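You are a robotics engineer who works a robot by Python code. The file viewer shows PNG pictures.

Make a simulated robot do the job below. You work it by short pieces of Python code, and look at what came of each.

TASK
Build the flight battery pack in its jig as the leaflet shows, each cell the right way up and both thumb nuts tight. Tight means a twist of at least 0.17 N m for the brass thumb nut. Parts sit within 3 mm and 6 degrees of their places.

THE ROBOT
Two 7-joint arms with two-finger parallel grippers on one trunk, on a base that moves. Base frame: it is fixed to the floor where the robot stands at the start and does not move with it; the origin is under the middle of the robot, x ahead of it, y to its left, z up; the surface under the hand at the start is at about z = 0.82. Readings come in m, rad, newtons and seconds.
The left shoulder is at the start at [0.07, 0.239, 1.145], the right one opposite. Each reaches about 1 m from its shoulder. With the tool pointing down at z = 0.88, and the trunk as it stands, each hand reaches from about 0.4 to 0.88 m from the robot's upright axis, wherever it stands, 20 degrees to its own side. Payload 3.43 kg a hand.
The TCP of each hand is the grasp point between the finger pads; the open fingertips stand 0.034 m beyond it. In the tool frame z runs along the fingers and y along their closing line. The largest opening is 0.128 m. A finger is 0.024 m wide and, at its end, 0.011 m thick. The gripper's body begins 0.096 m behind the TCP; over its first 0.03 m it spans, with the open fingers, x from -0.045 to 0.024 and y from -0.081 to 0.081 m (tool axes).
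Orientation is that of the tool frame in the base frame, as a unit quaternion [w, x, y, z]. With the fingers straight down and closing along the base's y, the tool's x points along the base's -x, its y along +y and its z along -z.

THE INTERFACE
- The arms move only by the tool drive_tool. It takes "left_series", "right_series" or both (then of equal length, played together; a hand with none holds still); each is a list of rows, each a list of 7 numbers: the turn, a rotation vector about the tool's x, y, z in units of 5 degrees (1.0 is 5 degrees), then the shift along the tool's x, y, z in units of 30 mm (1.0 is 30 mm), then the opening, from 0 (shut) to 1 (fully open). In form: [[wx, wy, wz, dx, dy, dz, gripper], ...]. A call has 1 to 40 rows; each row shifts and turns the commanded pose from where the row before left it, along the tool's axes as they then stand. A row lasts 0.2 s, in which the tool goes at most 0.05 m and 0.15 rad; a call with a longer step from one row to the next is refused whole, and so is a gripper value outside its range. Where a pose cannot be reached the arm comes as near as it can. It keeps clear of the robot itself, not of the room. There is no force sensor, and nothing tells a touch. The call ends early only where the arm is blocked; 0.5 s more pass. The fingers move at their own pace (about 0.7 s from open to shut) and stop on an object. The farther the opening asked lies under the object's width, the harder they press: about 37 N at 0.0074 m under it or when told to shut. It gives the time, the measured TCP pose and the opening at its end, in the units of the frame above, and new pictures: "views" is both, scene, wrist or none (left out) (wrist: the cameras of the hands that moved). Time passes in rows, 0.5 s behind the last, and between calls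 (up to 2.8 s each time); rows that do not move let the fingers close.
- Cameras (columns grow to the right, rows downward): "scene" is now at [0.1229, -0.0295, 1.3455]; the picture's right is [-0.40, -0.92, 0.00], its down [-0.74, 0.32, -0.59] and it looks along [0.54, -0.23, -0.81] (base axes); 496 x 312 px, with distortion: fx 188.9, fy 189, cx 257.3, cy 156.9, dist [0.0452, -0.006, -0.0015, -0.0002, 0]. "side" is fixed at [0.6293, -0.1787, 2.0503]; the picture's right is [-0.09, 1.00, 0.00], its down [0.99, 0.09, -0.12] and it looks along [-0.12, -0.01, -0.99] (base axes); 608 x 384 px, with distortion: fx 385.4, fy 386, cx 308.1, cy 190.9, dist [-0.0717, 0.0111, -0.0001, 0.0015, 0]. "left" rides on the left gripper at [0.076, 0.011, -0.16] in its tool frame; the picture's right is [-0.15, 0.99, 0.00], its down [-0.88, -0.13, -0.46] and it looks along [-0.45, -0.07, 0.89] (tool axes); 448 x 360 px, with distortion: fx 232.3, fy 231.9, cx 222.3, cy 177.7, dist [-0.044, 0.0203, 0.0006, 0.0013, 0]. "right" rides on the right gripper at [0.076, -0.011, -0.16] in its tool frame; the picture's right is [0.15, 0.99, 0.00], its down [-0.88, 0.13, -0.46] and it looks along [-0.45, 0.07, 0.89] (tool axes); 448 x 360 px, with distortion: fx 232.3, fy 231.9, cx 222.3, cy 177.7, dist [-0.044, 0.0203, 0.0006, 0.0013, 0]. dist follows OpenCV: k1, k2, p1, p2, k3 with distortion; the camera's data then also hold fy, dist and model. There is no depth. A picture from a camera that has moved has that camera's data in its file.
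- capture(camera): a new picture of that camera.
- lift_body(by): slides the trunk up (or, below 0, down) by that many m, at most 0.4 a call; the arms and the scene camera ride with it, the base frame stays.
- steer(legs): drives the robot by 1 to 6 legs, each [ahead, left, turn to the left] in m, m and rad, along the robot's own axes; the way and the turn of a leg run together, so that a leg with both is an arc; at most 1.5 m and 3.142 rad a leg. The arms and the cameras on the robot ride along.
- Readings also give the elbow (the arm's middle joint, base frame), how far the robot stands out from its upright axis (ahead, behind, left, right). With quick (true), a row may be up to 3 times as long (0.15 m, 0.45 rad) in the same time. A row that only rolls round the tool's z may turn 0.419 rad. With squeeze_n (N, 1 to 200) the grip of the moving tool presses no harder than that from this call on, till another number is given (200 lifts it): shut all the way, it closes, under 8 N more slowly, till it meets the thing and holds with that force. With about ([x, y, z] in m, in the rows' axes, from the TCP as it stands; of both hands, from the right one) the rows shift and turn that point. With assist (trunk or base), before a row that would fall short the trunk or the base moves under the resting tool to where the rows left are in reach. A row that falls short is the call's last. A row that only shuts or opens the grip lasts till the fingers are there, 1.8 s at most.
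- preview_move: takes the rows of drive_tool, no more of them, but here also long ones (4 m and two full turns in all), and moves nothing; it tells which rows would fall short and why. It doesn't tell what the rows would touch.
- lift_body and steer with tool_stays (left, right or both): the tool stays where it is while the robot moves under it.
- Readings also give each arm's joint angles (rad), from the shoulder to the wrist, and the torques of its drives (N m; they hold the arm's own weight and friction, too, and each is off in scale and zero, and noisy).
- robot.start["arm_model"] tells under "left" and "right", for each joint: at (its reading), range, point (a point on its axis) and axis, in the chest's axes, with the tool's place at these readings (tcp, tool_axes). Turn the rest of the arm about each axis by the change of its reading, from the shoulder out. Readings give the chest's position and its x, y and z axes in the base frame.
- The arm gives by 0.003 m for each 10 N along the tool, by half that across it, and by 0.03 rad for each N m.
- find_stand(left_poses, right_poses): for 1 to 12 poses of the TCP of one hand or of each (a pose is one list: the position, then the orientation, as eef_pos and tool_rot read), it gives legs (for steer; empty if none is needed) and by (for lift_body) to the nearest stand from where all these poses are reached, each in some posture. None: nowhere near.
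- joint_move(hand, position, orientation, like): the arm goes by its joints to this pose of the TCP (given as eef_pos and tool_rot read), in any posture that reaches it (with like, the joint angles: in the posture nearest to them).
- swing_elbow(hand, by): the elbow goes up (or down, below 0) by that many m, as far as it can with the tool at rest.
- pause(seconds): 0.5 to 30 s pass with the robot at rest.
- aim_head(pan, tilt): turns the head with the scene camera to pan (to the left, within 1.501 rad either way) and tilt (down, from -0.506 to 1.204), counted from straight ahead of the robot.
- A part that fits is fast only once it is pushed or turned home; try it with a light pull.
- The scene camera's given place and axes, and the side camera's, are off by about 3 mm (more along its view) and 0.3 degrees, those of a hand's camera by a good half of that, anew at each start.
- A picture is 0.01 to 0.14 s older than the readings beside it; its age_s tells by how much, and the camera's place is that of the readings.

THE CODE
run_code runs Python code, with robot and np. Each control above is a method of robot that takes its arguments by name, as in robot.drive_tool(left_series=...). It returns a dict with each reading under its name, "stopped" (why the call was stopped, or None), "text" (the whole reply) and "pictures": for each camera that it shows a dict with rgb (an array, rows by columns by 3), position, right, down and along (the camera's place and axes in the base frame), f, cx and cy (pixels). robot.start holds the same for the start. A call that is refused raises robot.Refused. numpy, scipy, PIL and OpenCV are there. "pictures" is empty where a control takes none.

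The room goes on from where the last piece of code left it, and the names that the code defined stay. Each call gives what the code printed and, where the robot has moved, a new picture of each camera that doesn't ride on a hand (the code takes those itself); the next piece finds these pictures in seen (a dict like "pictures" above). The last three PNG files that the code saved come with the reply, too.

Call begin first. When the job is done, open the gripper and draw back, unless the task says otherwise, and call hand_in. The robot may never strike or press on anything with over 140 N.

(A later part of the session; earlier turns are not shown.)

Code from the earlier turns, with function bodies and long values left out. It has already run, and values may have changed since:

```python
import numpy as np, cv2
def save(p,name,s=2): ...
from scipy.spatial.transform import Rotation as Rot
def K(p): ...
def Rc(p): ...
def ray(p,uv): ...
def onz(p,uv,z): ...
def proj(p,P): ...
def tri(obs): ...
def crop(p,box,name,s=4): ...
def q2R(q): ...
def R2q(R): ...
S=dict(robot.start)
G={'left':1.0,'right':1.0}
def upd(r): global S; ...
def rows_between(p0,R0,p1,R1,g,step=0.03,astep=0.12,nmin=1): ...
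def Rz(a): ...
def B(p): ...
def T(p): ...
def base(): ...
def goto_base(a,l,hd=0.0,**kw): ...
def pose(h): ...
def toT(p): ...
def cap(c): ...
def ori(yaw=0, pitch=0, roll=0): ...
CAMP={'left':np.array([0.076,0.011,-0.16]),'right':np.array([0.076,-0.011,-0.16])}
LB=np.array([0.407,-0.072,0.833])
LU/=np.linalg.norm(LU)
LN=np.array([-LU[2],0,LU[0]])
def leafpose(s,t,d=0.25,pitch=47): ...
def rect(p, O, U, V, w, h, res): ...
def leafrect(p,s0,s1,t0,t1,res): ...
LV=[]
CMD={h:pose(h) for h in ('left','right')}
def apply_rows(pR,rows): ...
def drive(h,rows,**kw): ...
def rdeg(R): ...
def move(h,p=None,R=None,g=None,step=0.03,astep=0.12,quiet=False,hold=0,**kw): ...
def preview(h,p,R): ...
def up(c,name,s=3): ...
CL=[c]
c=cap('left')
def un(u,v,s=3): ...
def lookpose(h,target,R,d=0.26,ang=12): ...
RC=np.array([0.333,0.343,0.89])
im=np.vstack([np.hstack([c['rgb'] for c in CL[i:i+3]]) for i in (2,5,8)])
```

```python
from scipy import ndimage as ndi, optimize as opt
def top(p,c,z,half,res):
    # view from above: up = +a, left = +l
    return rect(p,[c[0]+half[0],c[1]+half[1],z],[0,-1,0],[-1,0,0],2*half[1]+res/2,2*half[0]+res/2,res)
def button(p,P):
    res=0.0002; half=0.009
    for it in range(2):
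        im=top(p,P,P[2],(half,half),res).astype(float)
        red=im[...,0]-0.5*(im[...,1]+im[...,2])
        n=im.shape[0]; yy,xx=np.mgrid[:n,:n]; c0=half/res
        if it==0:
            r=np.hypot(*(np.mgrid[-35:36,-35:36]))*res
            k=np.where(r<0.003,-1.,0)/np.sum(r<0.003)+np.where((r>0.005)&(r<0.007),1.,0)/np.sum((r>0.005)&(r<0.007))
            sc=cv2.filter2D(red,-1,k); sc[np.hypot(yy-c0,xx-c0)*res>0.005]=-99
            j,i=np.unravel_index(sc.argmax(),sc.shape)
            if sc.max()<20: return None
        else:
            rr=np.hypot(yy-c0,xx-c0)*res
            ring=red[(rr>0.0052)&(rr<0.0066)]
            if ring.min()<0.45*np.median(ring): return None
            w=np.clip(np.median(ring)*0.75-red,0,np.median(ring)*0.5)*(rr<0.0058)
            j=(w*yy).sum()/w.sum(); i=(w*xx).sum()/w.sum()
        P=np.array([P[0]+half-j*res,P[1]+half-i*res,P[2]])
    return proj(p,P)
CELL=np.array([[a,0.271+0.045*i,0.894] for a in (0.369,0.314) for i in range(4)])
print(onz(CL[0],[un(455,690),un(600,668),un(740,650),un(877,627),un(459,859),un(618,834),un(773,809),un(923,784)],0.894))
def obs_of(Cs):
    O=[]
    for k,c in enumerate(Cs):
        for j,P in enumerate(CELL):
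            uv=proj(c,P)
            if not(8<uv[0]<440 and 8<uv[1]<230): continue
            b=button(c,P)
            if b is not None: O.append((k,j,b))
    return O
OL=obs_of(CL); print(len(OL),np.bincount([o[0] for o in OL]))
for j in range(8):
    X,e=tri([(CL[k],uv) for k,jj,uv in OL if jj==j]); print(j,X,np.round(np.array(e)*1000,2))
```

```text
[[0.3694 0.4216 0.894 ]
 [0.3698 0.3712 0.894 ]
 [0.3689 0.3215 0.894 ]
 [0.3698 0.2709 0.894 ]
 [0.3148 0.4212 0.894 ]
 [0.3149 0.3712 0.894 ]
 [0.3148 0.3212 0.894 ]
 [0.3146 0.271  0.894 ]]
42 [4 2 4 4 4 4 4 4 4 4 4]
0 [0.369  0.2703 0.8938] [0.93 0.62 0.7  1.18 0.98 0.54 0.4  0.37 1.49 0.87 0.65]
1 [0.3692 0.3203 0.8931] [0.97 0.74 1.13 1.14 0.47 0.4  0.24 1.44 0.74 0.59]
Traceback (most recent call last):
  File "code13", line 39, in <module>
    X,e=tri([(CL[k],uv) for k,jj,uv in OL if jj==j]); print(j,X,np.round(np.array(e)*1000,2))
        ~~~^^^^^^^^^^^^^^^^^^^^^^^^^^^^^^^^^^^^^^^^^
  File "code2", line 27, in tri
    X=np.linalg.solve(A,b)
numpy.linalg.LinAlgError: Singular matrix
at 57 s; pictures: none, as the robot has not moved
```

```python
CELL=np.array([[a,0.271+0.05*i,0.894] for a in (0.369,0.314) for i in range(4)])
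OL=obs_of(CL); print(len(OL),np.bincount([o[0] for o in OL]))
def corr(c,x):
    q=dict(c); M=Rc(c).T  # cam->world
    q['position']=c['position']+M@x[:3]; M2=M@Rot.from_rotvec(x[3:6]).as_matrix()
    q['right'],q['down'],q['along']=M2.T
    if len(x)>6: q['f']=c['f']*(1+x[6]); q['fy']=c['fy']*(1+x[6])
    return q
def ba(Cs,O,P0,nx=6):
    def f(v):
        x=v[:nx]; P=v[nx:].reshape(-1,3); Q=[corr(c,x) for c in Cs]
        return np.concatenate([proj(Q[k],P[j])-uv for k,j,uv in O])
    s=opt.least_squares(f,np.r_[np.zeros(nx),P0.ravel()],loss='soft_l1',f_scale=0.3,x_scale=1e-3)
    e=f(s.x).reshape(-1,2); cov=np.linalg.inv(s.jac.T@s.jac)*np.mean(e**2)
    print('rms',np.sqrt(np.mean(e**2)),'x',s.x[:nx]*1000,'sd',np.sqrt(np.diag(cov))[:nx]*1000)
    for k in range(len(Cs)):
        ek=e[[o[0]==k for o in O]]
        if len(ek): print(k,np.round(ek.mean(0),2),np.round(ek.std(0),2))
    return s.x[:nx],s.x[nx:].reshape(-1,3)
XL,PL=ba(CL,OL,CELL); print(PL)
```

```text
79 [7 2 7 8 7 8 8 8 8 8 8]
rms 0.3862222479017794 x [ 0.7815 -0.5722 -1.4356 -4.8502 -4.5869 -0.1398] sd [0.5726 0.607  0.6211 1.8129 2.0095 1.405 ]
0 [-0.31 -0.48] [0.11 0.12]
1 [-0.09 -0.02] [0.02 0.08]
2 [-0.14  0.17] [0.11 0.12]
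3 [-0.17  0.75] [0.09 0.06]
4 [0.86 0.66] [0.08 0.2 ]
5 [ 0.58 -0.03] [0.13 0.1 ]
6 [-0.15 -0.3 ] [0.09 0.08]
7 [ 0.06 -0.24] [0.08 0.12]
8 [-0.33  0.02] [0.11 0.09]
9 [0.01 0.12] [0.13 0.09]
10 [ 0.31 -0.16] [0.13 0.08]
[[0.3691 0.2701 0.8945]
 [0.3693 0.3202 0.894 ]
 [0.3695 0.3705 0.8941]
 [0.3695 0.4206 0.8942]
 [0.3141 0.2702 0.8943]
 [0.3142 0.3204 0.8938]
 [0.3143 0.3708 0.8937]
 [0.3144 0.4211 0.8939]]
at 57 s; pictures: none, as the robot has not moved
```

```python
MR=Rot.from_matrix([c['Rt'].T@Rc(c).T for c in CL]).mean().as_matrix(); MP=np.mean([c['Rt'].T@(c['position']-c['tcp']) for c in CL],0)
print(MP,np.std([c['Rt'].T@(c['position']-c['tcp']) for c in CL],0))
def withpose(c,p,R,mp,mr):
    q=dict(c); q['position']=p+R@mp; q['right'],q['down'],q['along']=(R@mr).T; return q
cm=[(np.array([0.37,0.345,0.97]),ori()),(np.array([0.40,0.075,1.0]),ori())]+[(lookpose('left',RC,ori(y,p),d),ori(y,p)) for y,p,d in [(0,20,0.26),(-40,0,0.25),(45,-10,0.25),(90,0,0.25),(135,5,0.27),(180,0,0.25),(180,-20,0.33),(90,15,0.33),(0,-10,0.36)]]
print('tcp'); ba([withpose(c,c['tcp'],c['Rt'],MP,MR) for c in CL],OL,CELL)
print('cmd'); x,P=ba([withpose(c,*m,MP,MR) for c,m in zip(CL,cm)],OL,CELL); print(P)
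for c,m in zip(CL,cm):
    Rr=Rc(c).T@MR.T; pp=c['position']-Rr@MP
    print(np.round((pp-m[0])*1000,1),np.round(rdeg(Rr@m[1].T),2),'|',np.round((c['tcp']-m[0])*1000,1),np.round(rdeg(c['Rt']@m[1].T),2))
```

```text
[ 0.0758  0.0111 -0.1597] [0.0007 0.0007 0.0007]
tcp
rms 0.38611039140117304 x [ 0.3053  0.4134 -1.2651 -0.8674 -4.8465  5.9336] sd [0.5331 0.5989 0.715  1.8635 1.8115 1.5023]
0 [ 0.52 -0.32] [0.1  0.09]
1 [-0.03 -0.1 ] [0.04 0.16]
2 [-0.29 -0.33] [0.07 0.1 ]
3 [0.43 0.34] [0.06 0.14]
4 [-0.1   0.03] [0.08 0.11]
5 [-0.28 -0.7 ] [0.07 0.15]
6 [0.44 0.15] [0.09 0.13]
7 [-0.24  0.61] [0.05 0.12]
8 [ 0.16 -0.15] [0.09 0.12]
9 [-0.76  0.3 ] [0.08 0.12]
10 [ 0.08 -0.02] [0.1  0.09]
cmd
rms 0.41787404656372024 x [-0.1371  1.6193 -1.1316  0.453   1.6546 -8.8321] sd [0.5837 0.5839 0.7581 2.071  2.0554 1.4446]
0 [1.01 0.34] [0.34 0.33]
1 [ 0.1  -0.01] [0.07 0.04]
2 [-0.66 -0.41] [0.24 0.1 ]
3 [-0.28  0.24] [0.09 0.13]
4 [0.12 0.09] [0.15 0.15]
5 [ 0.05 -0.19] [0.09 0.09]
6 [ 0.3  -0.15] [0.09 0.11]
7 [-0.15  0.07] [0.09 0.09]
8 [-0.83 -0.54] [0.11 0.09]
9 [0.28 0.21] [0.15 0.09]
10 [0.06 0.2 ] [0.11 0.07]
[[0.3715 0.2719 0.8949]
 [0.3709 0.3217 0.8952]
 [0.3705 0.3715 0.8953]
 [0.37   0.4213 0.8952]
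 [0.3166 0.2715 0.8951]
 [0.3162 0.3213 0.8952]
 [0.3157 0.3711 0.8952]
 [0.3153 0.4207 0.8954]]
[ 0.2 -0.1  0.5] [ 0.07  0.11 -0.22] | [ 0.1 -1.1  0. ] [-0.02  0.11 -0.24]
[-2.9 -2.1  0.8] [ 0.12 -0.06  0.32] | [-3.9 -2.6  0. ] [ 0.16 -0.2   0.46]
[-2.9 -1.7  0.4] [ 0.18 -0.17  0.09] | [-2.4 -1.7  0.9] [ 0.03 -0.25  0.2 ]
[-2.1 -0.6  1.8] [-0.07 -0.02 -0.03] | [-2.2 -1.7  2.1] [ 0.    0.   -0.01]
[-1.1 -1.4  1.6] [0.03 0.08 0.19] | [-1.3 -0.4  1.5] [-0.03  0.03  0.06]
[-0.7 -0.9  1.5] [ 0.    0.25 -0.04] | [-1.4 -0.3  1.3] [-0.07  0.32  0.01]
[-2.  -0.9  1.8] [-0.12  0.01 -0.13] | [-1.2 -1.4  1.9] [-0.08  0.03 -0.19]
[-2.4 -0.4  1.9] [-0.04 -0.22 -0.14] | [-1.9 -1.3  1.2] [-0.04 -0.36 -0.13]
[-1.1 -0.4  1.6] [-0.07  0.16 -0.03] | [-1.2  0.3  0.8] [-0.12  0.18 -0.17]
[-2.1 -1.6  0.6] [0.15 0.06 0.07] | [-3.  -1.8  1.7] [0.01 0.1  0.14]
[-1.3 -1.5  1.1] [ 0.19 -0.1  -0.01] | [-1.6 -1.5  2.3] [ 0.14 -0.23 -0.12]
at 57 s; pictures: none, as the robot has not moved
```

```python
move('right',[0.25,-0.27,1.15],ori(0,0))
JC=np.array([0.38,0.06,0.87])
move('left',[0.36,0.2,1.08],ori(0,0))
CJ=[]
for yaw,pit,d in [(0,25,0.27),(0,-10,0.25),(-45,0,0.26),(45,0,0.26),(90,-10,0.25),(180,0,0.26),(135,-10,0.26),(90,15,0.28)]:
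    R=ori(yaw,pit); p=lookpose('left',JC,R,d+0.02)
    r=move('left',p,R,hold=3)
    if r['stopped']: break
    CJ.append(cap('left'))
im=np.vstack([np.hstack([top(corr(c,XL),JC,0.857,(0.045,0.085),0.00025) for c in CJ[i:i+2]]) for i in (0,2,4,6)]); save(im,'a.png',1)
up(CJ[0],'b.png')
```

```text
right at [ 0.2469 -0.2715  1.1501] err mm [-3.1 -1.5  0.1] deg [-0.04 -0.36 -0.13] w 0.1281
left at [0.3581 0.1987 1.081 ] err mm [-1.9 -1.3  1. ] deg [ 0.36 -0.04 -0.01] w 0.1279
left at [0.3404 0.0487 0.9885] err mm [-1.5 -0.3 -0.2] deg [0.31 0.03 0.18] w 0.1279
left at [0.4134 0.0495 0.9748] err mm [-4.2  0.5  5.7] deg [1.83 0.94 0.54] w 0.1279
left at [0.3833 0.0378 0.9846] err mm [-1.5 -1.9  0.7] deg [ 0.32 -0.18 -0.13] w 0.1279
left at [0.3989 0.0649 0.9837] err mm [-1.5  0.2 -0.2] deg [ 0.16 -0.03  0.09] w 0.1279
left at [0.3896 0.0981 0.9692] err mm [-1.4  0.5  0.1] deg [ 0.42  0.19 -0.1 ] w 0.1279
left at [0.3603 0.0701 0.9843] err mm [-1.9 -0.9  0.4] deg [ 0.14 -0.09 -0.13] w 0.1279
left at [0.3589 0.0941 0.9802] err mm [-2.6 -0.1  1.1] deg [ 0.32 -0.3   0.22] w 0.1279
left at [0.3895 0.0389 1.0023] err mm [-1.5  0.2 -0.1] deg [ 0.21 -0.01  0.03] w 0.1279
at 81 s; pictures: scene, side, a.png, b.png
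```

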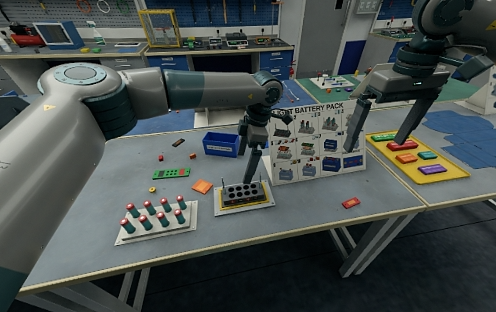

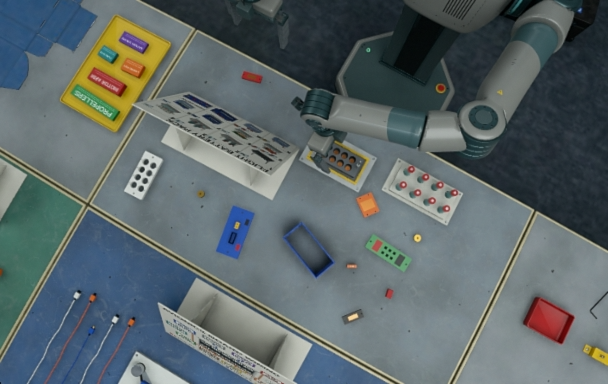

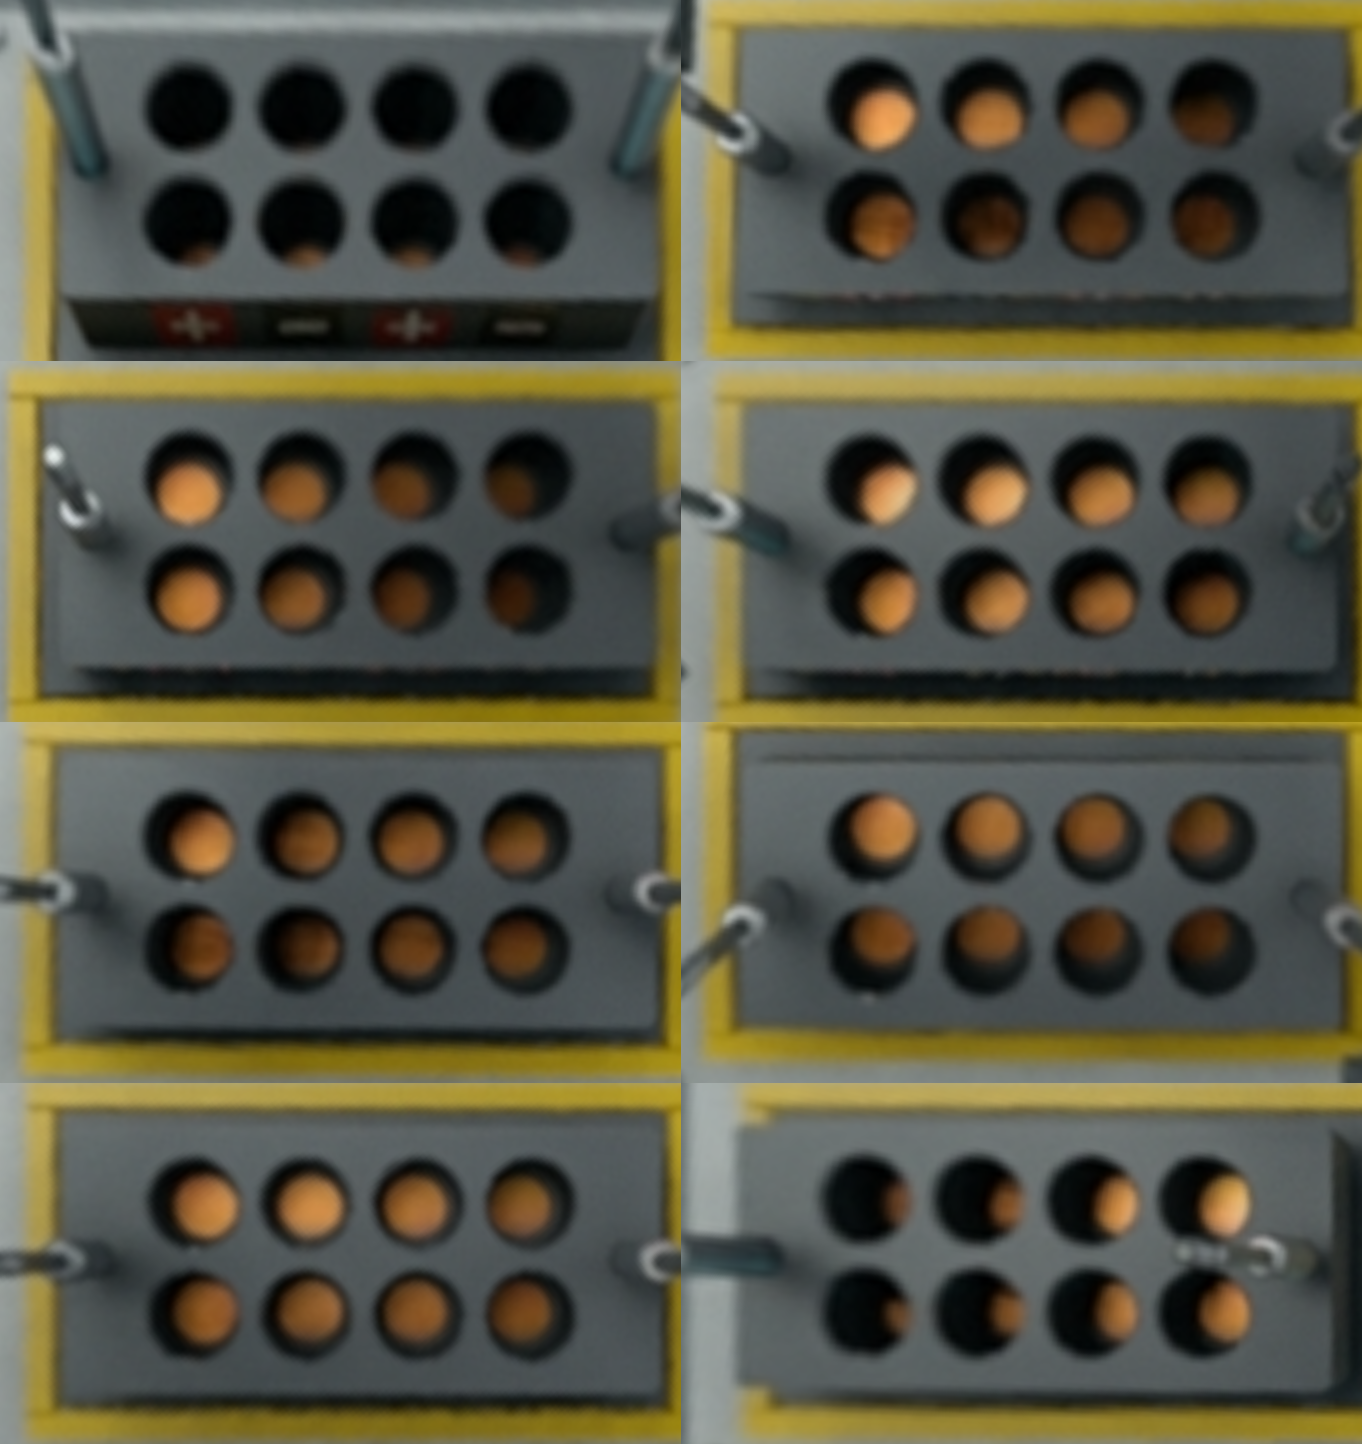

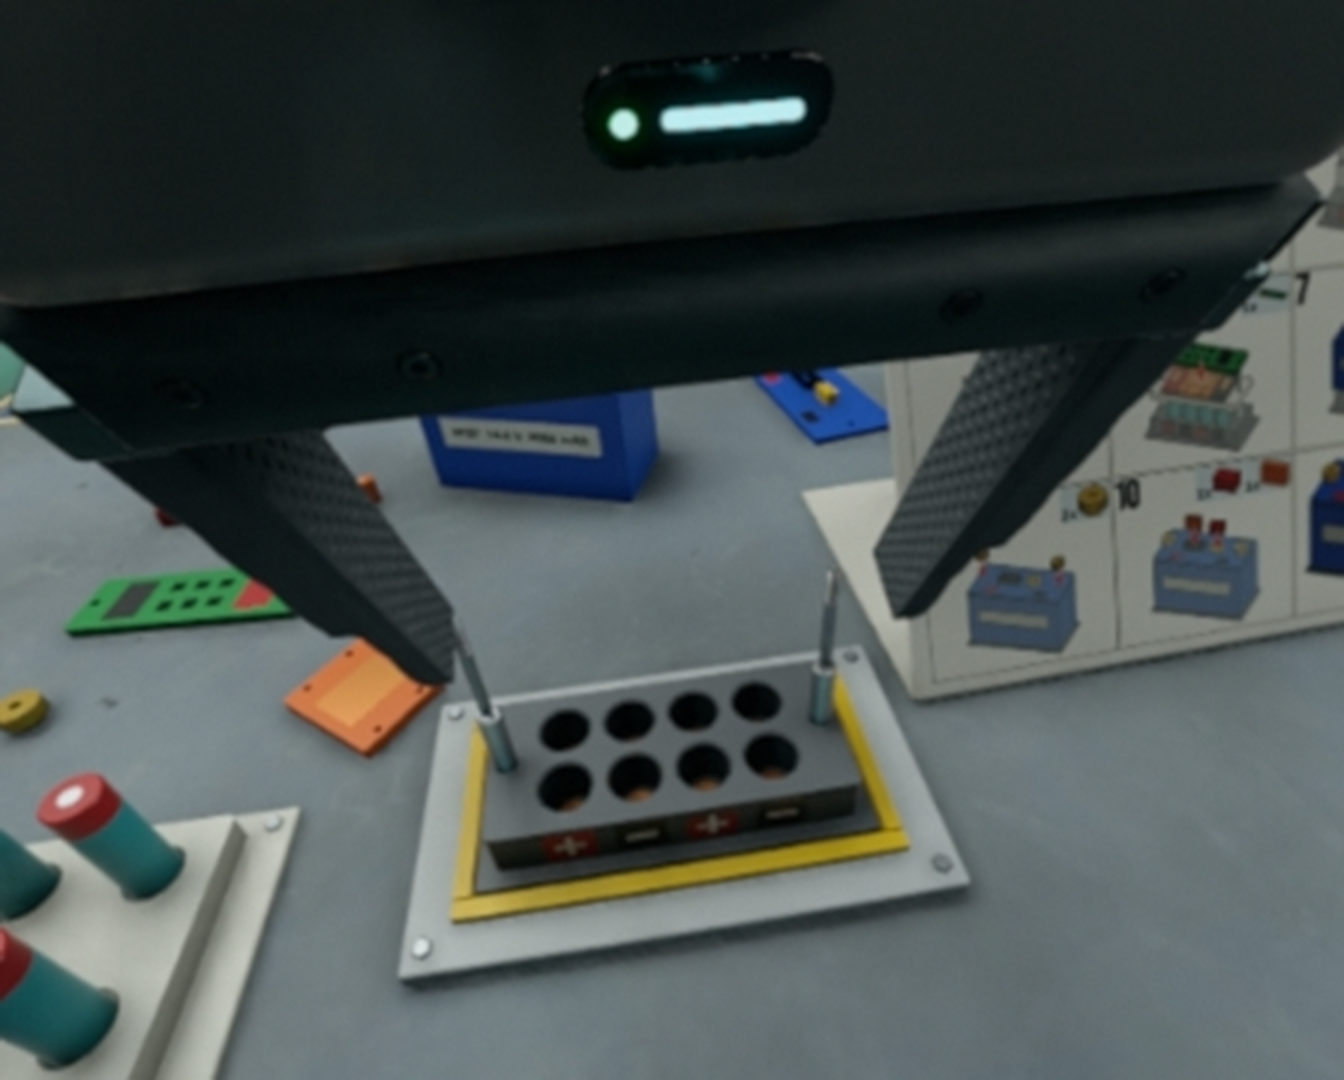

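```python
up(CJ[1],'a.png'); up(CJ[2],'b.png'); up(CJ[7],'c.png')
print(CJ[1]['tcp'],CJ[1]['Rt'])
for sx in (-0.012,0.012):
    print(CJ[1]['tcp']+CJ[1]['Rt']@np.array([sx,0.064,0.034]))
```

```text
[0.4134 0.0495 0.9748] [[-0.9818 -0.0092 -0.1899]
 [-0.0151  0.9994  0.0297]
 [ 0.1895  0.0321 -0.9814]]
[0.4181 0.1147 0.9412]
[0.3946 0.1143 0.9458]
at 81 s; pictures: a.png, b.png, c.png
```

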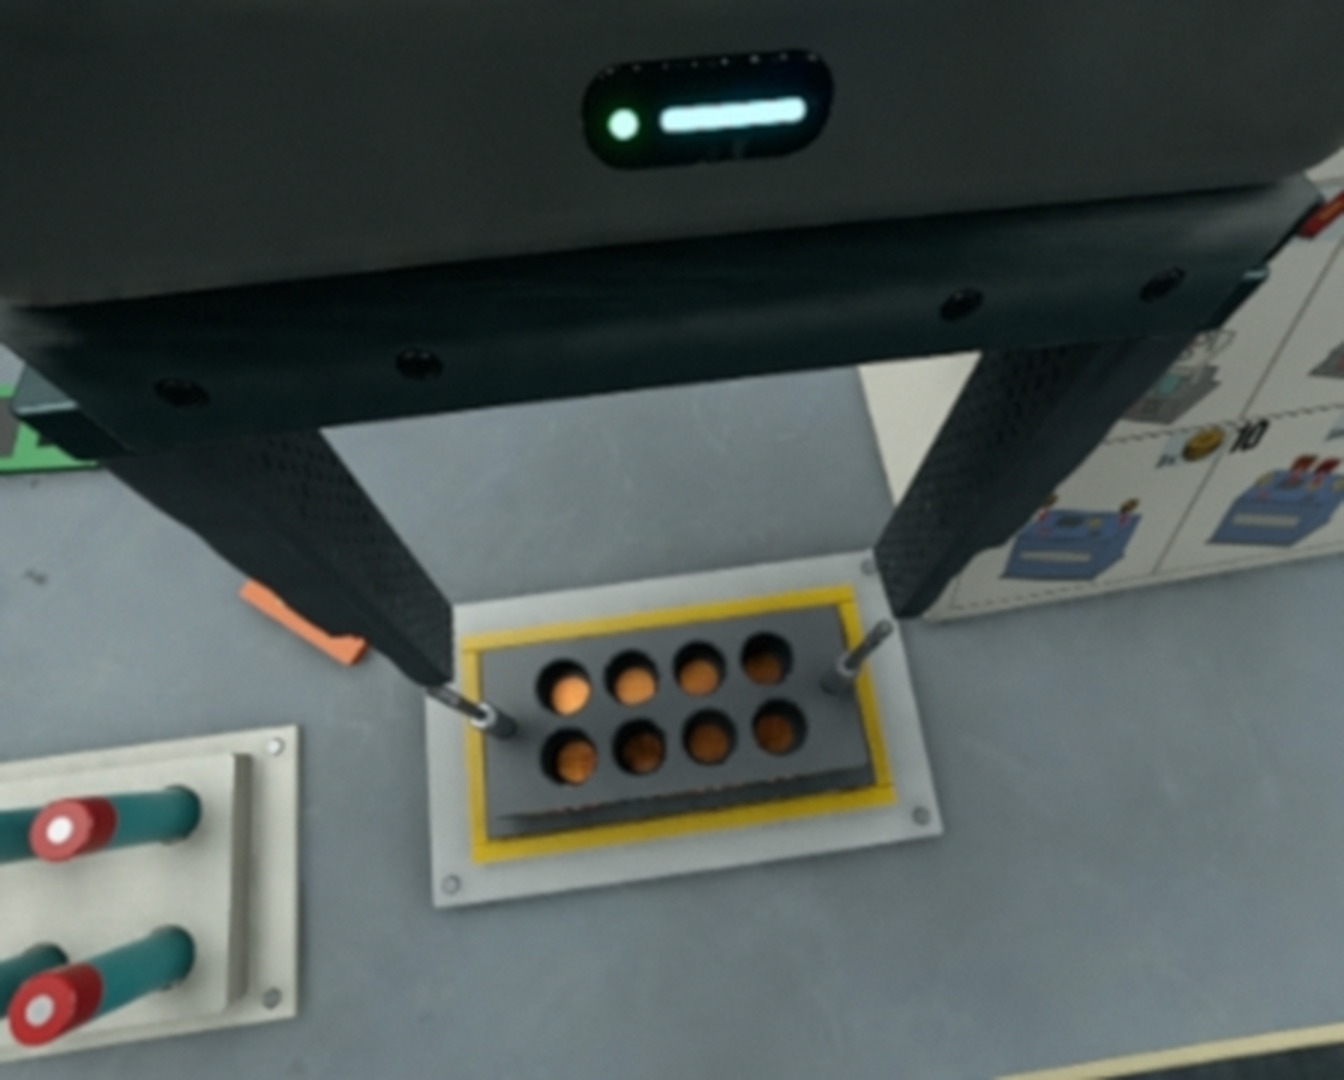

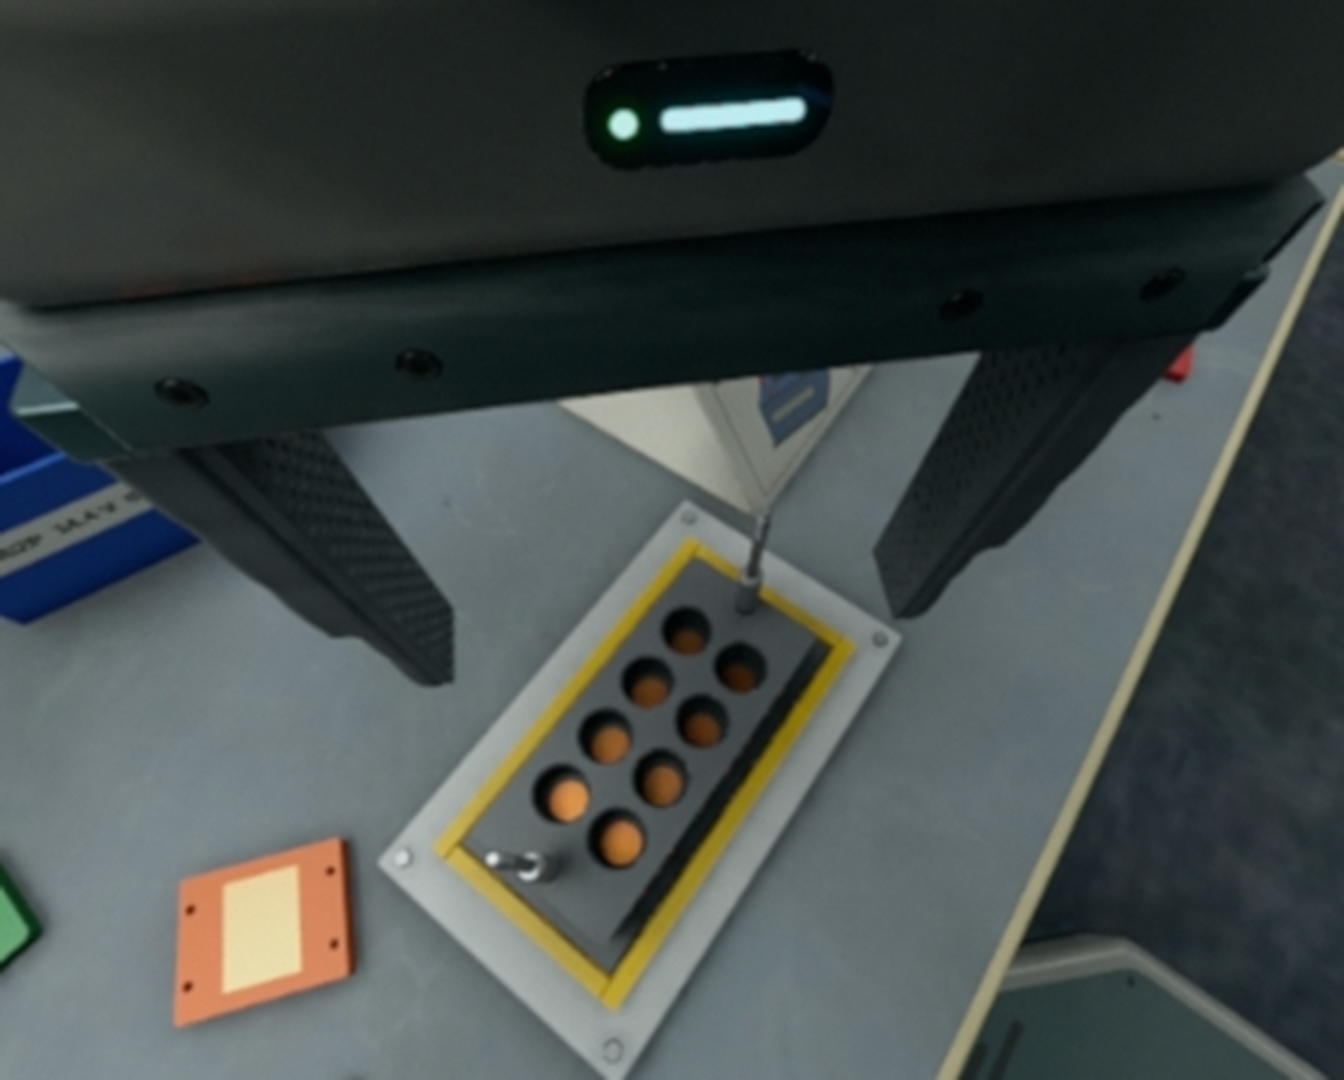

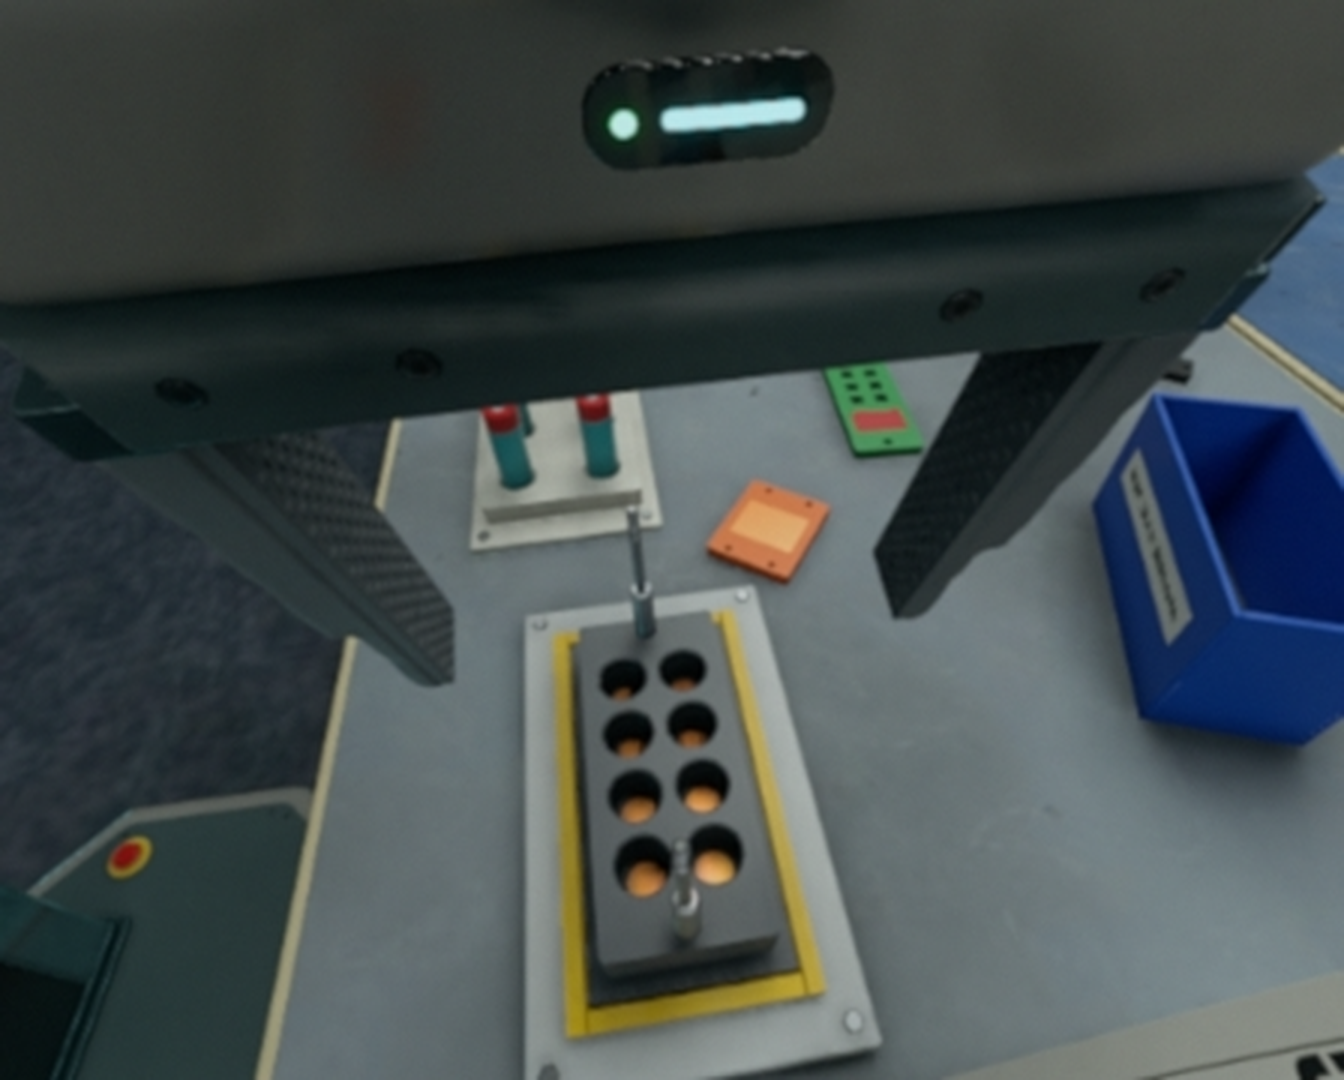

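```python
def sample(p,P,ch=None):
    uv=proj(p,np.asarray(P).reshape(-1,3)).astype(np.float32)
    im=p['rgb'].astype(np.float32) if ch is None else ch
    out=cv2.remap(im,uv[:,0].reshape(1,-1) if len(uv)<30000 else uv[:,0].reshape(np.asarray(P).shape[:-1]),uv[:,1].reshape(1,-1) if len(uv)<30000 else uv[:,1].reshape(np.asarray(P).shape[:-1]),cv2.INTER_CUBIC)
    return out.reshape(np.asarray(P).shape[:-1]+im.shape[2:])
def circ(p,P,r0,ch,sign=1,w=0.003,its=3):
    # circle on a level plane; sign=+1: brighter outside
    P=np.array(P,float); th=np.linspace(0,2*np.pi,48,endpoint=False); D=np.c_[np.cos(th),np.sin(th),0*th]; r=r0
    for it in range(its):
        rs=r+np.linspace(-w,w,41); v=sample(p,P+D[:,None,:]*rs[None,:,None],ch)
        g=sign*ndi.gaussian_filter1d(v,2,axis=1,order=1,mode='nearest'); k=g[:,3:-3].argmax(1)+3; m=g[np.arange(48),k]
        gw=np.clip(g-0.6*m[:,None],0,None)*(np.abs(np.arange(41)[None]-k[:,None])<8); re=(gw*rs).sum(1)/(gw.sum(1)+1e-9)
        wt=np.clip(m/np.percentile(m,70),0,1)**2*(m>0); A=np.c_[D[:,:2],np.ones(48)]; ww=wt.copy()
        for _ in range(6):
            s=np.linalg.lstsq(A*ww[:,None],re*ww,rcond=None)[0]; e=A@s-re; ww=wt/(1+(e/0.0003)**2)**.5
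        P[:2]+=s[:2]; r=s[2]; w=max(w*0.7,0.002)
    return P,r,np.sqrt(np.average(e**2,weights=ww**2))
ALL=CL+CJ
NOM={'left':(np.mean([c['Rt'].T@(c['position']-c['tcp']) for c in ALL],0),Rot.from_matrix([c['Rt'].T@Rc(c).T for c in ALL]).mean().as_matrix())}
def fuse(c):
    mp,mr=NOM[c['hand']]; R2=Rc(c).T@mr.T; Rm=Rot.from_matrix([R2,c['Rt']]).mean().as_matrix()
    pm=0.5*(c['tcp']+c['position']-Rm@mp)
    q=withpose(c,pm,Rm,mp,mr); q['tcp']=pm; q['Rt']=Rm; return q
HOLE=np.array([[0.3813+da,0.0565+dl,0.854] for da in (0.014,-0.014) for dl in (0.042,0.014,-0.014,-0.042)])
def hole_obs(Cs,x):
    O=[]
    for k,c in enumerate(Cs):
        q=corr(c,x); ch=c['rgb'][...,2].astype(np.float32)
        for j,P in enumerate(HOLE):
            uv=proj(q,P)
            if not(15<uv[0]<432 and 15<uv[1]<200): continue
            P2,r,e=circ(q,P,0.011,ch)
            if e<0.00025 and 0.010<r<0.012: O.append((k,j,proj(q,P2),r))
    return O
FL=[fuse(c) for c in CL]; FJ=[fuse(c) for i,c in enumerate(CJ) if i>=2]
OJ=hole_obs(FJ,XL); print(len(OJ),np.mean([o[3] for o in OJ]))
def ba2(Cs,O,P0,sp=0.00035,sr=0.0012,su=0.13,fixP=None):
    n=len(Cs); byk=[[o for o in O if o[0]==k] for k in range(n)]
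    def f(v):
        x=v[:6]; d=v[6:6+6*n].reshape(n,6); P=v[6+6*n:].reshape(-1,3); out=[x[:3]/0.002,x[3:]/0.004,(d[:,:3]/sp).ravel(),(d[:,3:]/sr).ravel()]
        for k in range(n):
            if byk[k]:
                q=corr(Cs[k],x+d[k]); out.append(((proj(q,P[[o[1] for o in byk[k]]])-np.array([o[2] for o in byk[k]]))/su).ravel())
        if fixP is not None: out.append(((P-P0)/fixP).ravel())
        return np.concatenate(out)
    s=opt.least_squares(f,np.r_[np.zeros(6+6*n),P0.ravel()],loss='soft_l1',f_scale=2,x_scale=1e-3)
    cov=np.linalg.pinv(s.jac.T@s.jac); d=s.x[6:6+6*n].reshape(n,6)
    print('chi',np.sqrt(np.mean(s.fun**2)),'x',s.x[:6]*1000,'sd',np.sqrt(np.diag(cov))[:6]*1000,'d rms',d.std(0)*1000)
    return s.x[:6],s.x[6+6*n:].reshape(-1,3),d
XL,P,d=ba2(FL+FJ,OL+[(k+len(FL),j+8,uv) for k,j,uv,r in OJ],np.r_[CELL,HOLE]); print(P)
```

```text
42 0.011226686617356547
chi 0.5292499374866765 x [-0.284   0.3355 -0.3033 -0.654  -1.719   2.2909] sd [0.3923 0.5602 0.8114 1.4797 1.4812 1.777 ] d rms [0.176  0.2172 0.1503 0.6869 0.5601 0.525 ]
[[0.369  0.2701 0.8943]
 [0.3692 0.3201 0.8941]
 [0.3694 0.3702 0.8942]
 [0.3696 0.4201 0.8942]
 [0.314  0.2703 0.8943]
 [0.3142 0.3203 0.8942]
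 [0.3144 0.3704 0.8941]
 [0.3146 0.4204 0.8941]
 [0.3959 0.097  0.8587]
 [0.3957 0.069  0.8585]
 [0.3955 0.041  0.8584]
 [0.3955 0.0133 0.8595]
 [0.3679 0.0969 0.858 ]
 [0.3678 0.069  0.8587]
 [0.3677 0.0411 0.8586]
 [0.3676 0.0133 0.8591]]
at 81 s; pictures: none, as the robot has not moved
```

```python
CELL=P[:8].copy(); JC=np.array([0.3817,0.0551,0.8587]); JY=-0.22
RJ=Rz(np.radians(JY))
def J(da,dl,z): v=JC+RJ@np.array([da,dl,0]); v[2]=z; return v
HOLE=np.array([J(da,dl,0.8587) for da in (0.014,-0.014) for dl in (0.042,0.014,-0.014,-0.042)])
def grip_pts(w):
    P=[]
    for s in (-1,1):
        for z in np.linspace(0.034,-0.096,27):
            t=0.011 if z>0.0 else 0.02
            for x in np.linspace(-0.012,0.012,5):
                for y in (0,t/2,t): P.append([x,s*(w/2+y),z])
    for z in (-0.096,-0.11,-0.126,-0.15,-0.18):
        for x in np.linspace(-0.045,0.03,5):
            for y in np.linspace(-0.095,0.095,11): P.append([x,y,z])
    for z in (-0.14,-0.16,-0.19):
        for x in (0.05,0.075,0.1):
            for y in (-0.035,0,0.035): P.append([x,y,z])
    for z in (-0.2,-0.24,-0.28):
        for a in np.arange(8)*np.pi/4: P.append([0.06*np.cos(a),0.06*np.sin(a),z])
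    return np.array(P)
OBS={'table':([0.2,-3,0.5],[1.9,3,0.82]),'studL':([0.378,0.117,0.82],[0.386,0.127,0.943]),'studR':([0.378,-0.017,0.82],[0.386,-0.007,0.943]),
     'carrier':([0.345,-0.025,0.82],[0.418,0.135,0.859]),'rack':([0.285,0.23,0.82],[0.40,0.46,0.84]),'cells':([0.30,0.258,0.82],[0.382,0.432,0.895]),
     'sleeve':([0.61,0.0,0.82],[0.76,0.18,0.92])}
def clear(p,R,w,skip=()):
    P=p+grip_pts(w)@R.T; out={}
    for n,(lo,hi) in OBS.items():
        if n in skip: continue
        d=np.maximum(np.maximum(np.array(lo)-P,P-np.array(hi)),0); out[n]=np.linalg.norm(d,axis=1).min()
    if 'leaf' not in skip:
        Q=P-LB; t=Q@LU; n=Q@LN; s=-Q[:,1]
        out['leaf']=np.sqrt(np.maximum(np.maximum(-0.01-t,t-0.305),0)**2+np.maximum(np.maximum(n-0.003,-0.012-n),0)**2+np.maximum(np.maximum(-0.008-s,s-0.425),0)**2).min()
    k=min(out,key=out.get); return out[k],k
def check_path(h,p,R,w,skip=(),margin=0.006):
    p0,R0=CMD[h]; rv=Rot.from_matrix(R0.T@R).as_rotvec(); n=int(max(np.linalg.norm(p-p0)/0.005,np.linalg.norm(rv)/0.05,1))
    for t in np.linspace(0,1,n+1)[1:]:
        d,k=clear(p0+(p-p0)*t,R0@Rot.from_rotvec(rv*t).as_matrix(),w,skip)
        if d<margin: raise RuntimeError(f'clearance {d:.4f} to {k} at t={t:.2f}')
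_move=move
def move(h,p=None,R=None,g=None,skip=(),margin=0.006,**kw):
    p=CMD[h][0] if p is None else np.array(p,float); R=CMD[h][1] if R is None else R
    if skip!='all': check_path(h,p,R,max(S[h+'_gripper_width'],0.128*(G[h] if g is None else g)),skip,margin)
    r=_move(h,p,R,g,**kw)
    if r['stopped']: raise RuntimeError('stopped '+str(r['stopped']))
    return r
move('left',[0.36,0.12,1.06],ori(45,0)); move('left',[0.34,0.36,1.06],ori(0,0))
move('right',[0.33,0.04,1.08],ori(0,0))
CR=[]
for yaw,pit,d in [(0,20,0.30),(0,-10,0.31),(45,0,0.30),(-45,0,0.30),(-90,-10,0.30),(-180,0,0.30),(-135,-10,0.31),(-90,15,0.30),(0,0,0.38)]:
    R=ori(yaw,pit); p=lookpose('right',JC+[0,0,0.01],R,d)
    move('right',p,R,hold=3); CR.append(cap('right'))
A=CR+LV
NOM['right']=(np.mean([c['Rt'].T@(c['position']-c['tcp']) for c in A],0),Rot.from_matrix([c['Rt'].T@Rc(c).T for c in A]).mean().as_matrix()); print(NOM)
FR=[fuse(c) for c in CR]; OR=hole_obs(FR,np.zeros(6)); print(len(OR))
XR,P2,d=ba2(FR,[o[:3] for o in OR],HOLE); print(P2-HOLE)
XR2,P2,d=ba2(FR,[o[:3] for o in OR],HOLE,fixP=0.0002); print(P2-HOLE)
```

```text
left at [0.3582 0.1201 1.0605] err mm [-1.8  0.1  0.5] deg [ 0.13 -0.19 -0.13] w 0.1279
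left at [0.3351 0.3591 1.0601] err mm [-4.9 -0.9  0.1] deg [ 0.41 -0.26  0.35] w 0.1279
right at [0.3295 0.0394 1.0785] err mm [-0.5 -0.6 -1.5] deg [-0.04 -0.36 -0.13] w 0.1281
right at [0.3474 0.063  0.9989] err mm [-1.5 -3.1  0.1] deg [-0.22 -0.18  0.15] w 0.1281
right at [0.4163 0.0667 1.0078] err mm [-1.7  0.6  0.1] deg [0.2  0.13 0.1 ] w 0.1281
right at [0.3818 0.073  1.0009] err mm [-1.7  0.5 -1.2] deg [-0.03 -0.16 -0.27] w 0.1281
right at [0.3973 0.0527 1.002 ] err mm [-1.8 -0.6 -0.1] deg [-0.02 -0.11 -0.22] w 0.1281
right at [0.3914 0.0183 0.9977] err mm [-1.3 -0.2 -0.1] deg [-0.23  0.08  0.08] w 0.1281
right at [0.3676 0.0435 1.0035] err mm [-0.5 -0.6  1.4] deg [ 0.02 -0.11  0.1 ] w 0.1281
right at [0.363  0.0208 1.0077] err mm [-0.8 -0.9 -0. ] deg [ 0.11 -0.1  -0.18] w 0.1281
right at [0.3911 0.0767 1.0008] err mm [-1.6  0.2 -0.3] deg [-0.11 -0.05  0.04] w 0.1281
right at [0.3779 0.0666 1.0784] err mm [-0.8  0.5 -2. ] deg [0.09 0.14 0.1 ] w 0.1281
{'left': (array([ 0.0759,  0.011 , -0.1598]), array([[-0.1467, -0.8806, -0.4505],
       [ 0.9892, -0.1305, -0.0672],
       [ 0.0004, -0.4555,  0.8903]])), 'right': (array([ 0.0761, -0.0111, -0.1591]), array([[ 0.1459, -0.8806, -0.4508],
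       [ 0.9893,  0.1299,  0.0664],
       [ 0.0001, -0.4557,  0.8901]]))}
65
chi 0.5799276023494204 x [ 0.1557  2.4736  1.2283  1.1372  0.4955 -0.4212] sd [0.8354 1.1013 1.8851 2.8195 2.8115 3.7032] d rms [0.1535 0.1877 0.2318 0.5965 0.6199 0.2074]
[[ 0.0001 -0.0004 -0.0011]
 [-0.     -0.0002 -0.0008]
 [-0.0001 -0.     -0.0011]
 [ 0.      0.0004 -0.0007]
 [ 0.0003 -0.0006 -0.001 ]
 [ 0.0001 -0.0002 -0.0009]
 [ 0.0001 -0.     -0.001 ]
 [ 0.0003  0.0003 -0.0009]]
chi 0.5797203235674111 x [ 0.1339  3.7765 -1.8768  1.9696  0.7059 -0.1768] sd [0.816  0.9232 0.6866 2.813  2.4605 2.005 ] d rms [0.1467 0.1666 0.2693 0.6307 0.5821 0.2148]
[[ 0.0001 -0.     -0.0001]
 [ 0.     -0.      0.0001]
 [-0.0001 -0.     -0.0001]
 [ 0.      0.0001  0.0001]
 [ 0.0001 -0.0001 -0.    ]
 [-0.0001 -0.      0.    ]
 [-0.0001 -0.0001 -0.    ]
 [ 0.0001  0.0001 -0.    ]]
at 111 s; pictures: scene, side
```

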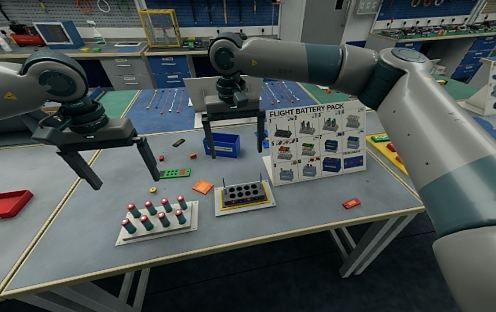

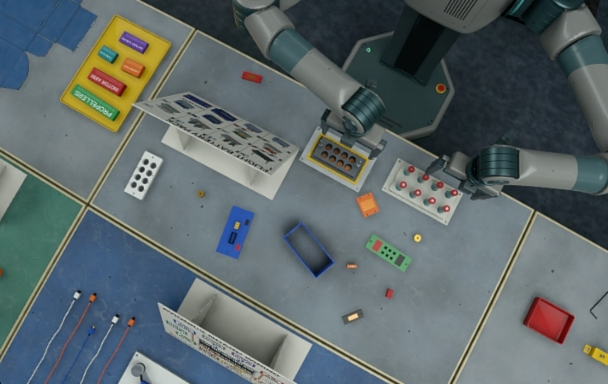

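```python
XC={'left':XL,'right':XR2}
def cam(h): return corr(fuse(cap(h)),XC[h])
def zoom(p,center,half=30,s=10,pts=None,lines=None,rot=False):
    u0=int(round(center[0]))-half; v0=int(round(center[1]))-half
    M=np.array([[1/s,0,u0+0.5/s-0.5],[0,1/s,v0+0.5/s-0.5]])
    im=cv2.warpAffine(p['rgb'],M,(2*half*s,2*half*s),flags=cv2.INTER_CUBIC|cv2.WARP_INVERSE_MAP)
    tr=lambda P:((proj(p,np.array(P).reshape(-1,3))-[u0,v0]+0.5)*s-0.5)
    if pts is not None:
        for q in tr(pts): cv2.drawMarker(im,(int(round(q[0])),int(round(q[1]))),(255,0,255),cv2.MARKER_CROSS,9,1)
    for L in (lines or []): cv2.polylines(im,[np.round(tr(L)*16).astype(np.int32)],False,(255,255,0),1,cv2.LINE_AA,4)
    return np.rot90(im,2).copy() if rot else im
rows=[]
for h,c in (('left',corr(fuse(CJ[3]),XL)),('right',corr(FR[2],XR2))):
    r=[]
    for s in (-1,1):
        L=[c['tcp']+np.array([[0.012,s*0.064,0.0],[0.012,s*0.064,0.034],[-0.012,s*0.064,0.034],[-0.012,s*0.064,0]])@c['Rt'].T, c['tcp']+np.array([[0.012,s*0.064,0.034],[0.012,s*0.075,0.034],[0.012,s*0.075,0.0]])@c['Rt'].T]
        r.append(zoom(c,proj(c,L[0][1:3].mean(0)),25,10,lines=L))
    rows.append(np.hstack(r))
save(np.vstack(rows),'a.png',1)
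V=[corr(fuse(CJ[i]),XL) for i in (0,3,7)]+[corr(FR[i],XR2) for i in (0,7)]
rows=[]
for dl in (0.067,-0.067):
    rows.append(np.hstack([zoom(c,proj(c,J(0,dl,0.905)),30,5,pts=[J(0,dl,z) for z in (0.8587,0.89,0.941)]) for c in V]))
save(np.vstack(rows),'b.png',1)
```

```text
at 111 s; pictures: a.png, b.png
```

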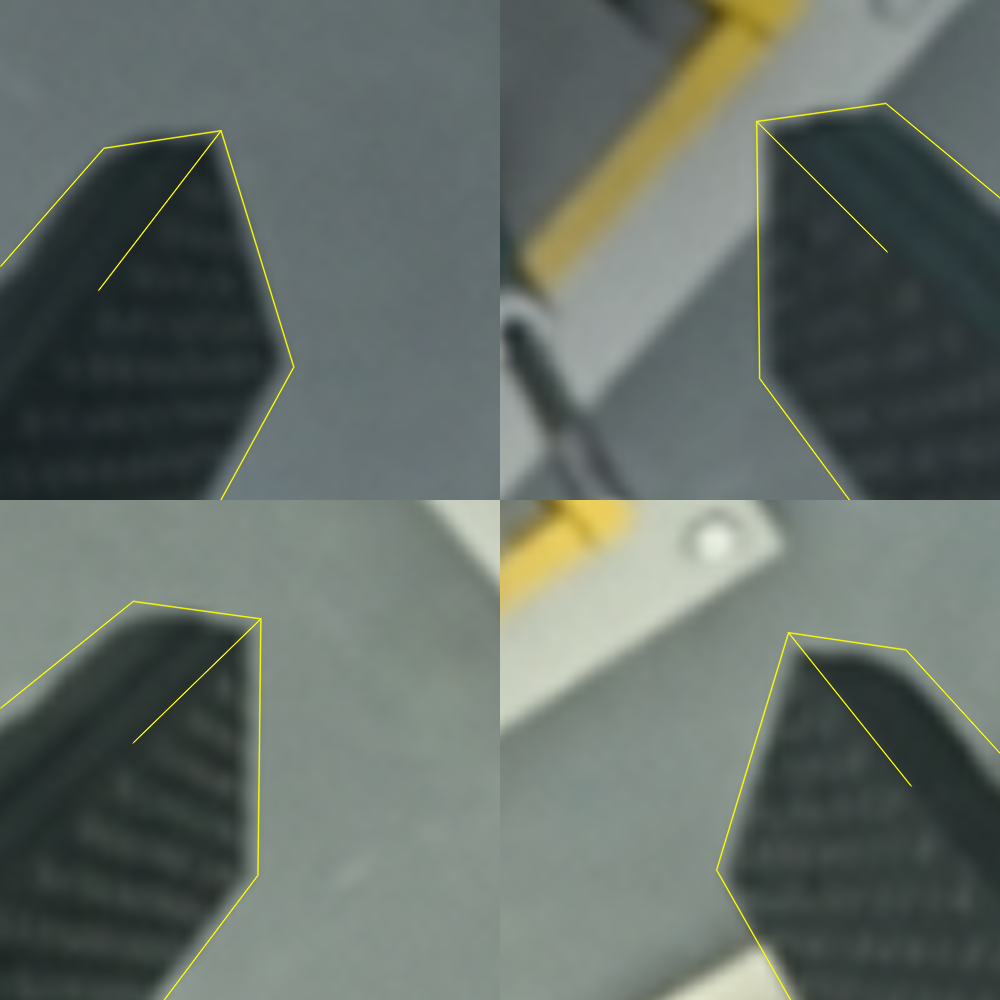

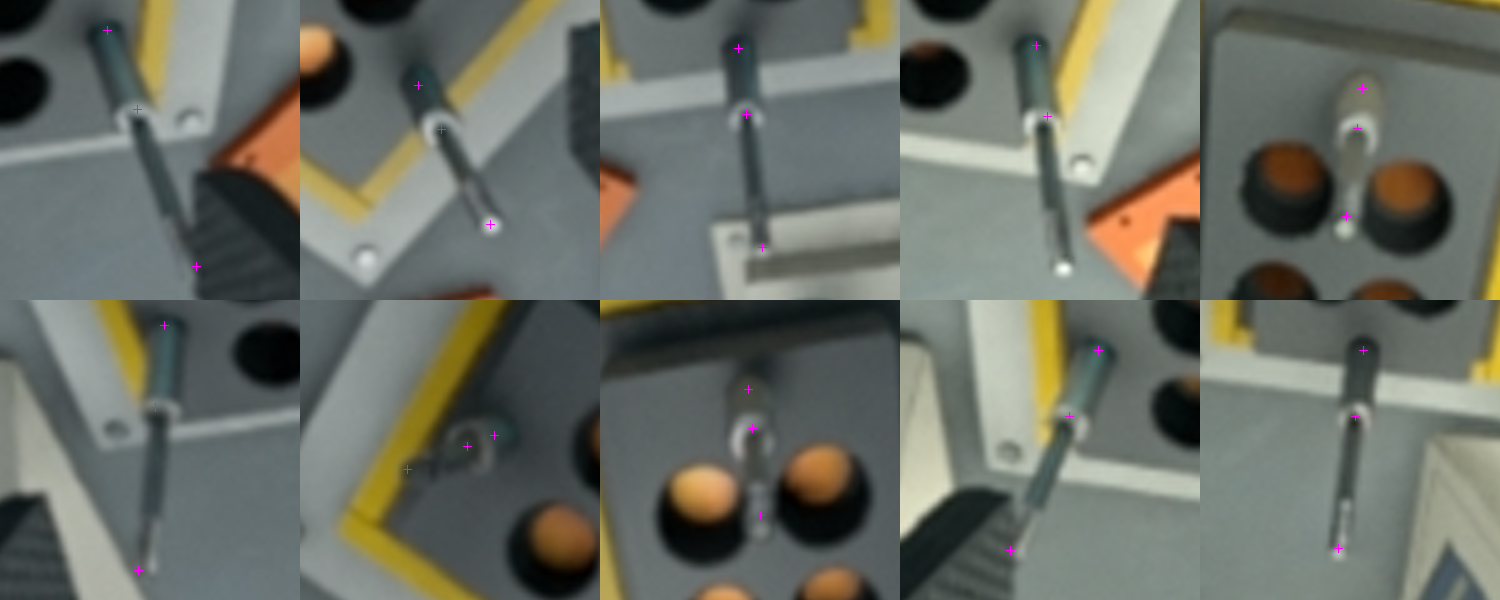

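```python
def unzoom(center,q,half=30,s=5): return np.array([int(round(center[0]))-half,int(round(center[1]))-half])+(np.array(q,float)+0.5)/s-0.5
def tz(dl,picks,row):
    return tri([(V[k],unzoom(proj(V[k],J(0,dl,0.905)),(q[0]-300*k,q[1]-300*row))) for k,q in picks.items()])
for n,dl,pk,row in [('Lsh',0.067,{0:(134,120),1:(438,130),2:(746,118),3:(1042,123),4:(1357,130)},0),('Ltip',0.067,{1:(490,225),2:(762,245),3:(1063,268),4:(1346,228)},0),
    ('Rsh',-0.067,{0:(162,412),1:(470,444),2:(751,440),3:(1071,422),4:(1355,417)},1),('Rtip',-0.067,{0:(151,568),2:(761,528),3:(1018,552),4:(1338,552)},1)]:
    X,e=tz(dl,pk,row); print(n,X,RJ.T@(X-JC),np.round(np.array(e)*1000,1))
# copper pads
Q=[corr(c,XL) for c in FJ]+[corr(c,XR2) for c in FR]
for j in (0,1,5,6):
    ob=[]
    for q in Q:
        H=HOLE[j]; dv=H-q['position']
        if np.hypot(*dv[:2])/-dv[2]>0.16: continue
        ch=q['rgb'][...,0].astype(np.float32)-q['rgb'][...,2]
        P2,r,e=circ(q,[H[0],H[1],0.835],0.008,ch,-1)
        if e<0.0004: ob.append((q,proj(q,P2)))
    X,e=tri(ob); print(j,X,len(ob),r,np.round(np.array(e)*1000,1))
```

```text
Lsh [0.3823 0.1213 0.8923] [0.0004 0.0662 0.0336] [0.7 0.5 0.4 0.6 1.2]
Ltip [0.3821 0.1207 0.9431] [0.0001 0.0656 0.0844] [0.6 1.  1.  0.2]
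Rsh [ 0.3814 -0.0107  0.8921] [-0.0001 -0.0658  0.0334] [0.6 1.1 0.6 0.3 0.2]
Rtip [ 0.3813 -0.0101  0.9422] [-0.0002 -0.0652  0.0835] [1.3 0.3 0.5 1.5]
0 [0.3955 0.0965 0.8385] 4 0.00822316483755224 [0.5 0.6 0.3 0.4]
1 [0.3959 0.0689 0.8357] 7 0.00788792652289781 [0.8 0.5 0.5 0.4 0.6 0.5 0.3]
5 [0.3679 0.069  0.8363] 7 0.007948071611372336 [0.  0.4 0.5 0.6 0.2 0.7 0.2]
6 [0.3677 0.0411 0.8356] 7 0.007875153221941204 [0.4 1.1 0.4 0.4 0.2 0.8 0.3]
at 111 s; pictures: none, as the robot has not moved
```

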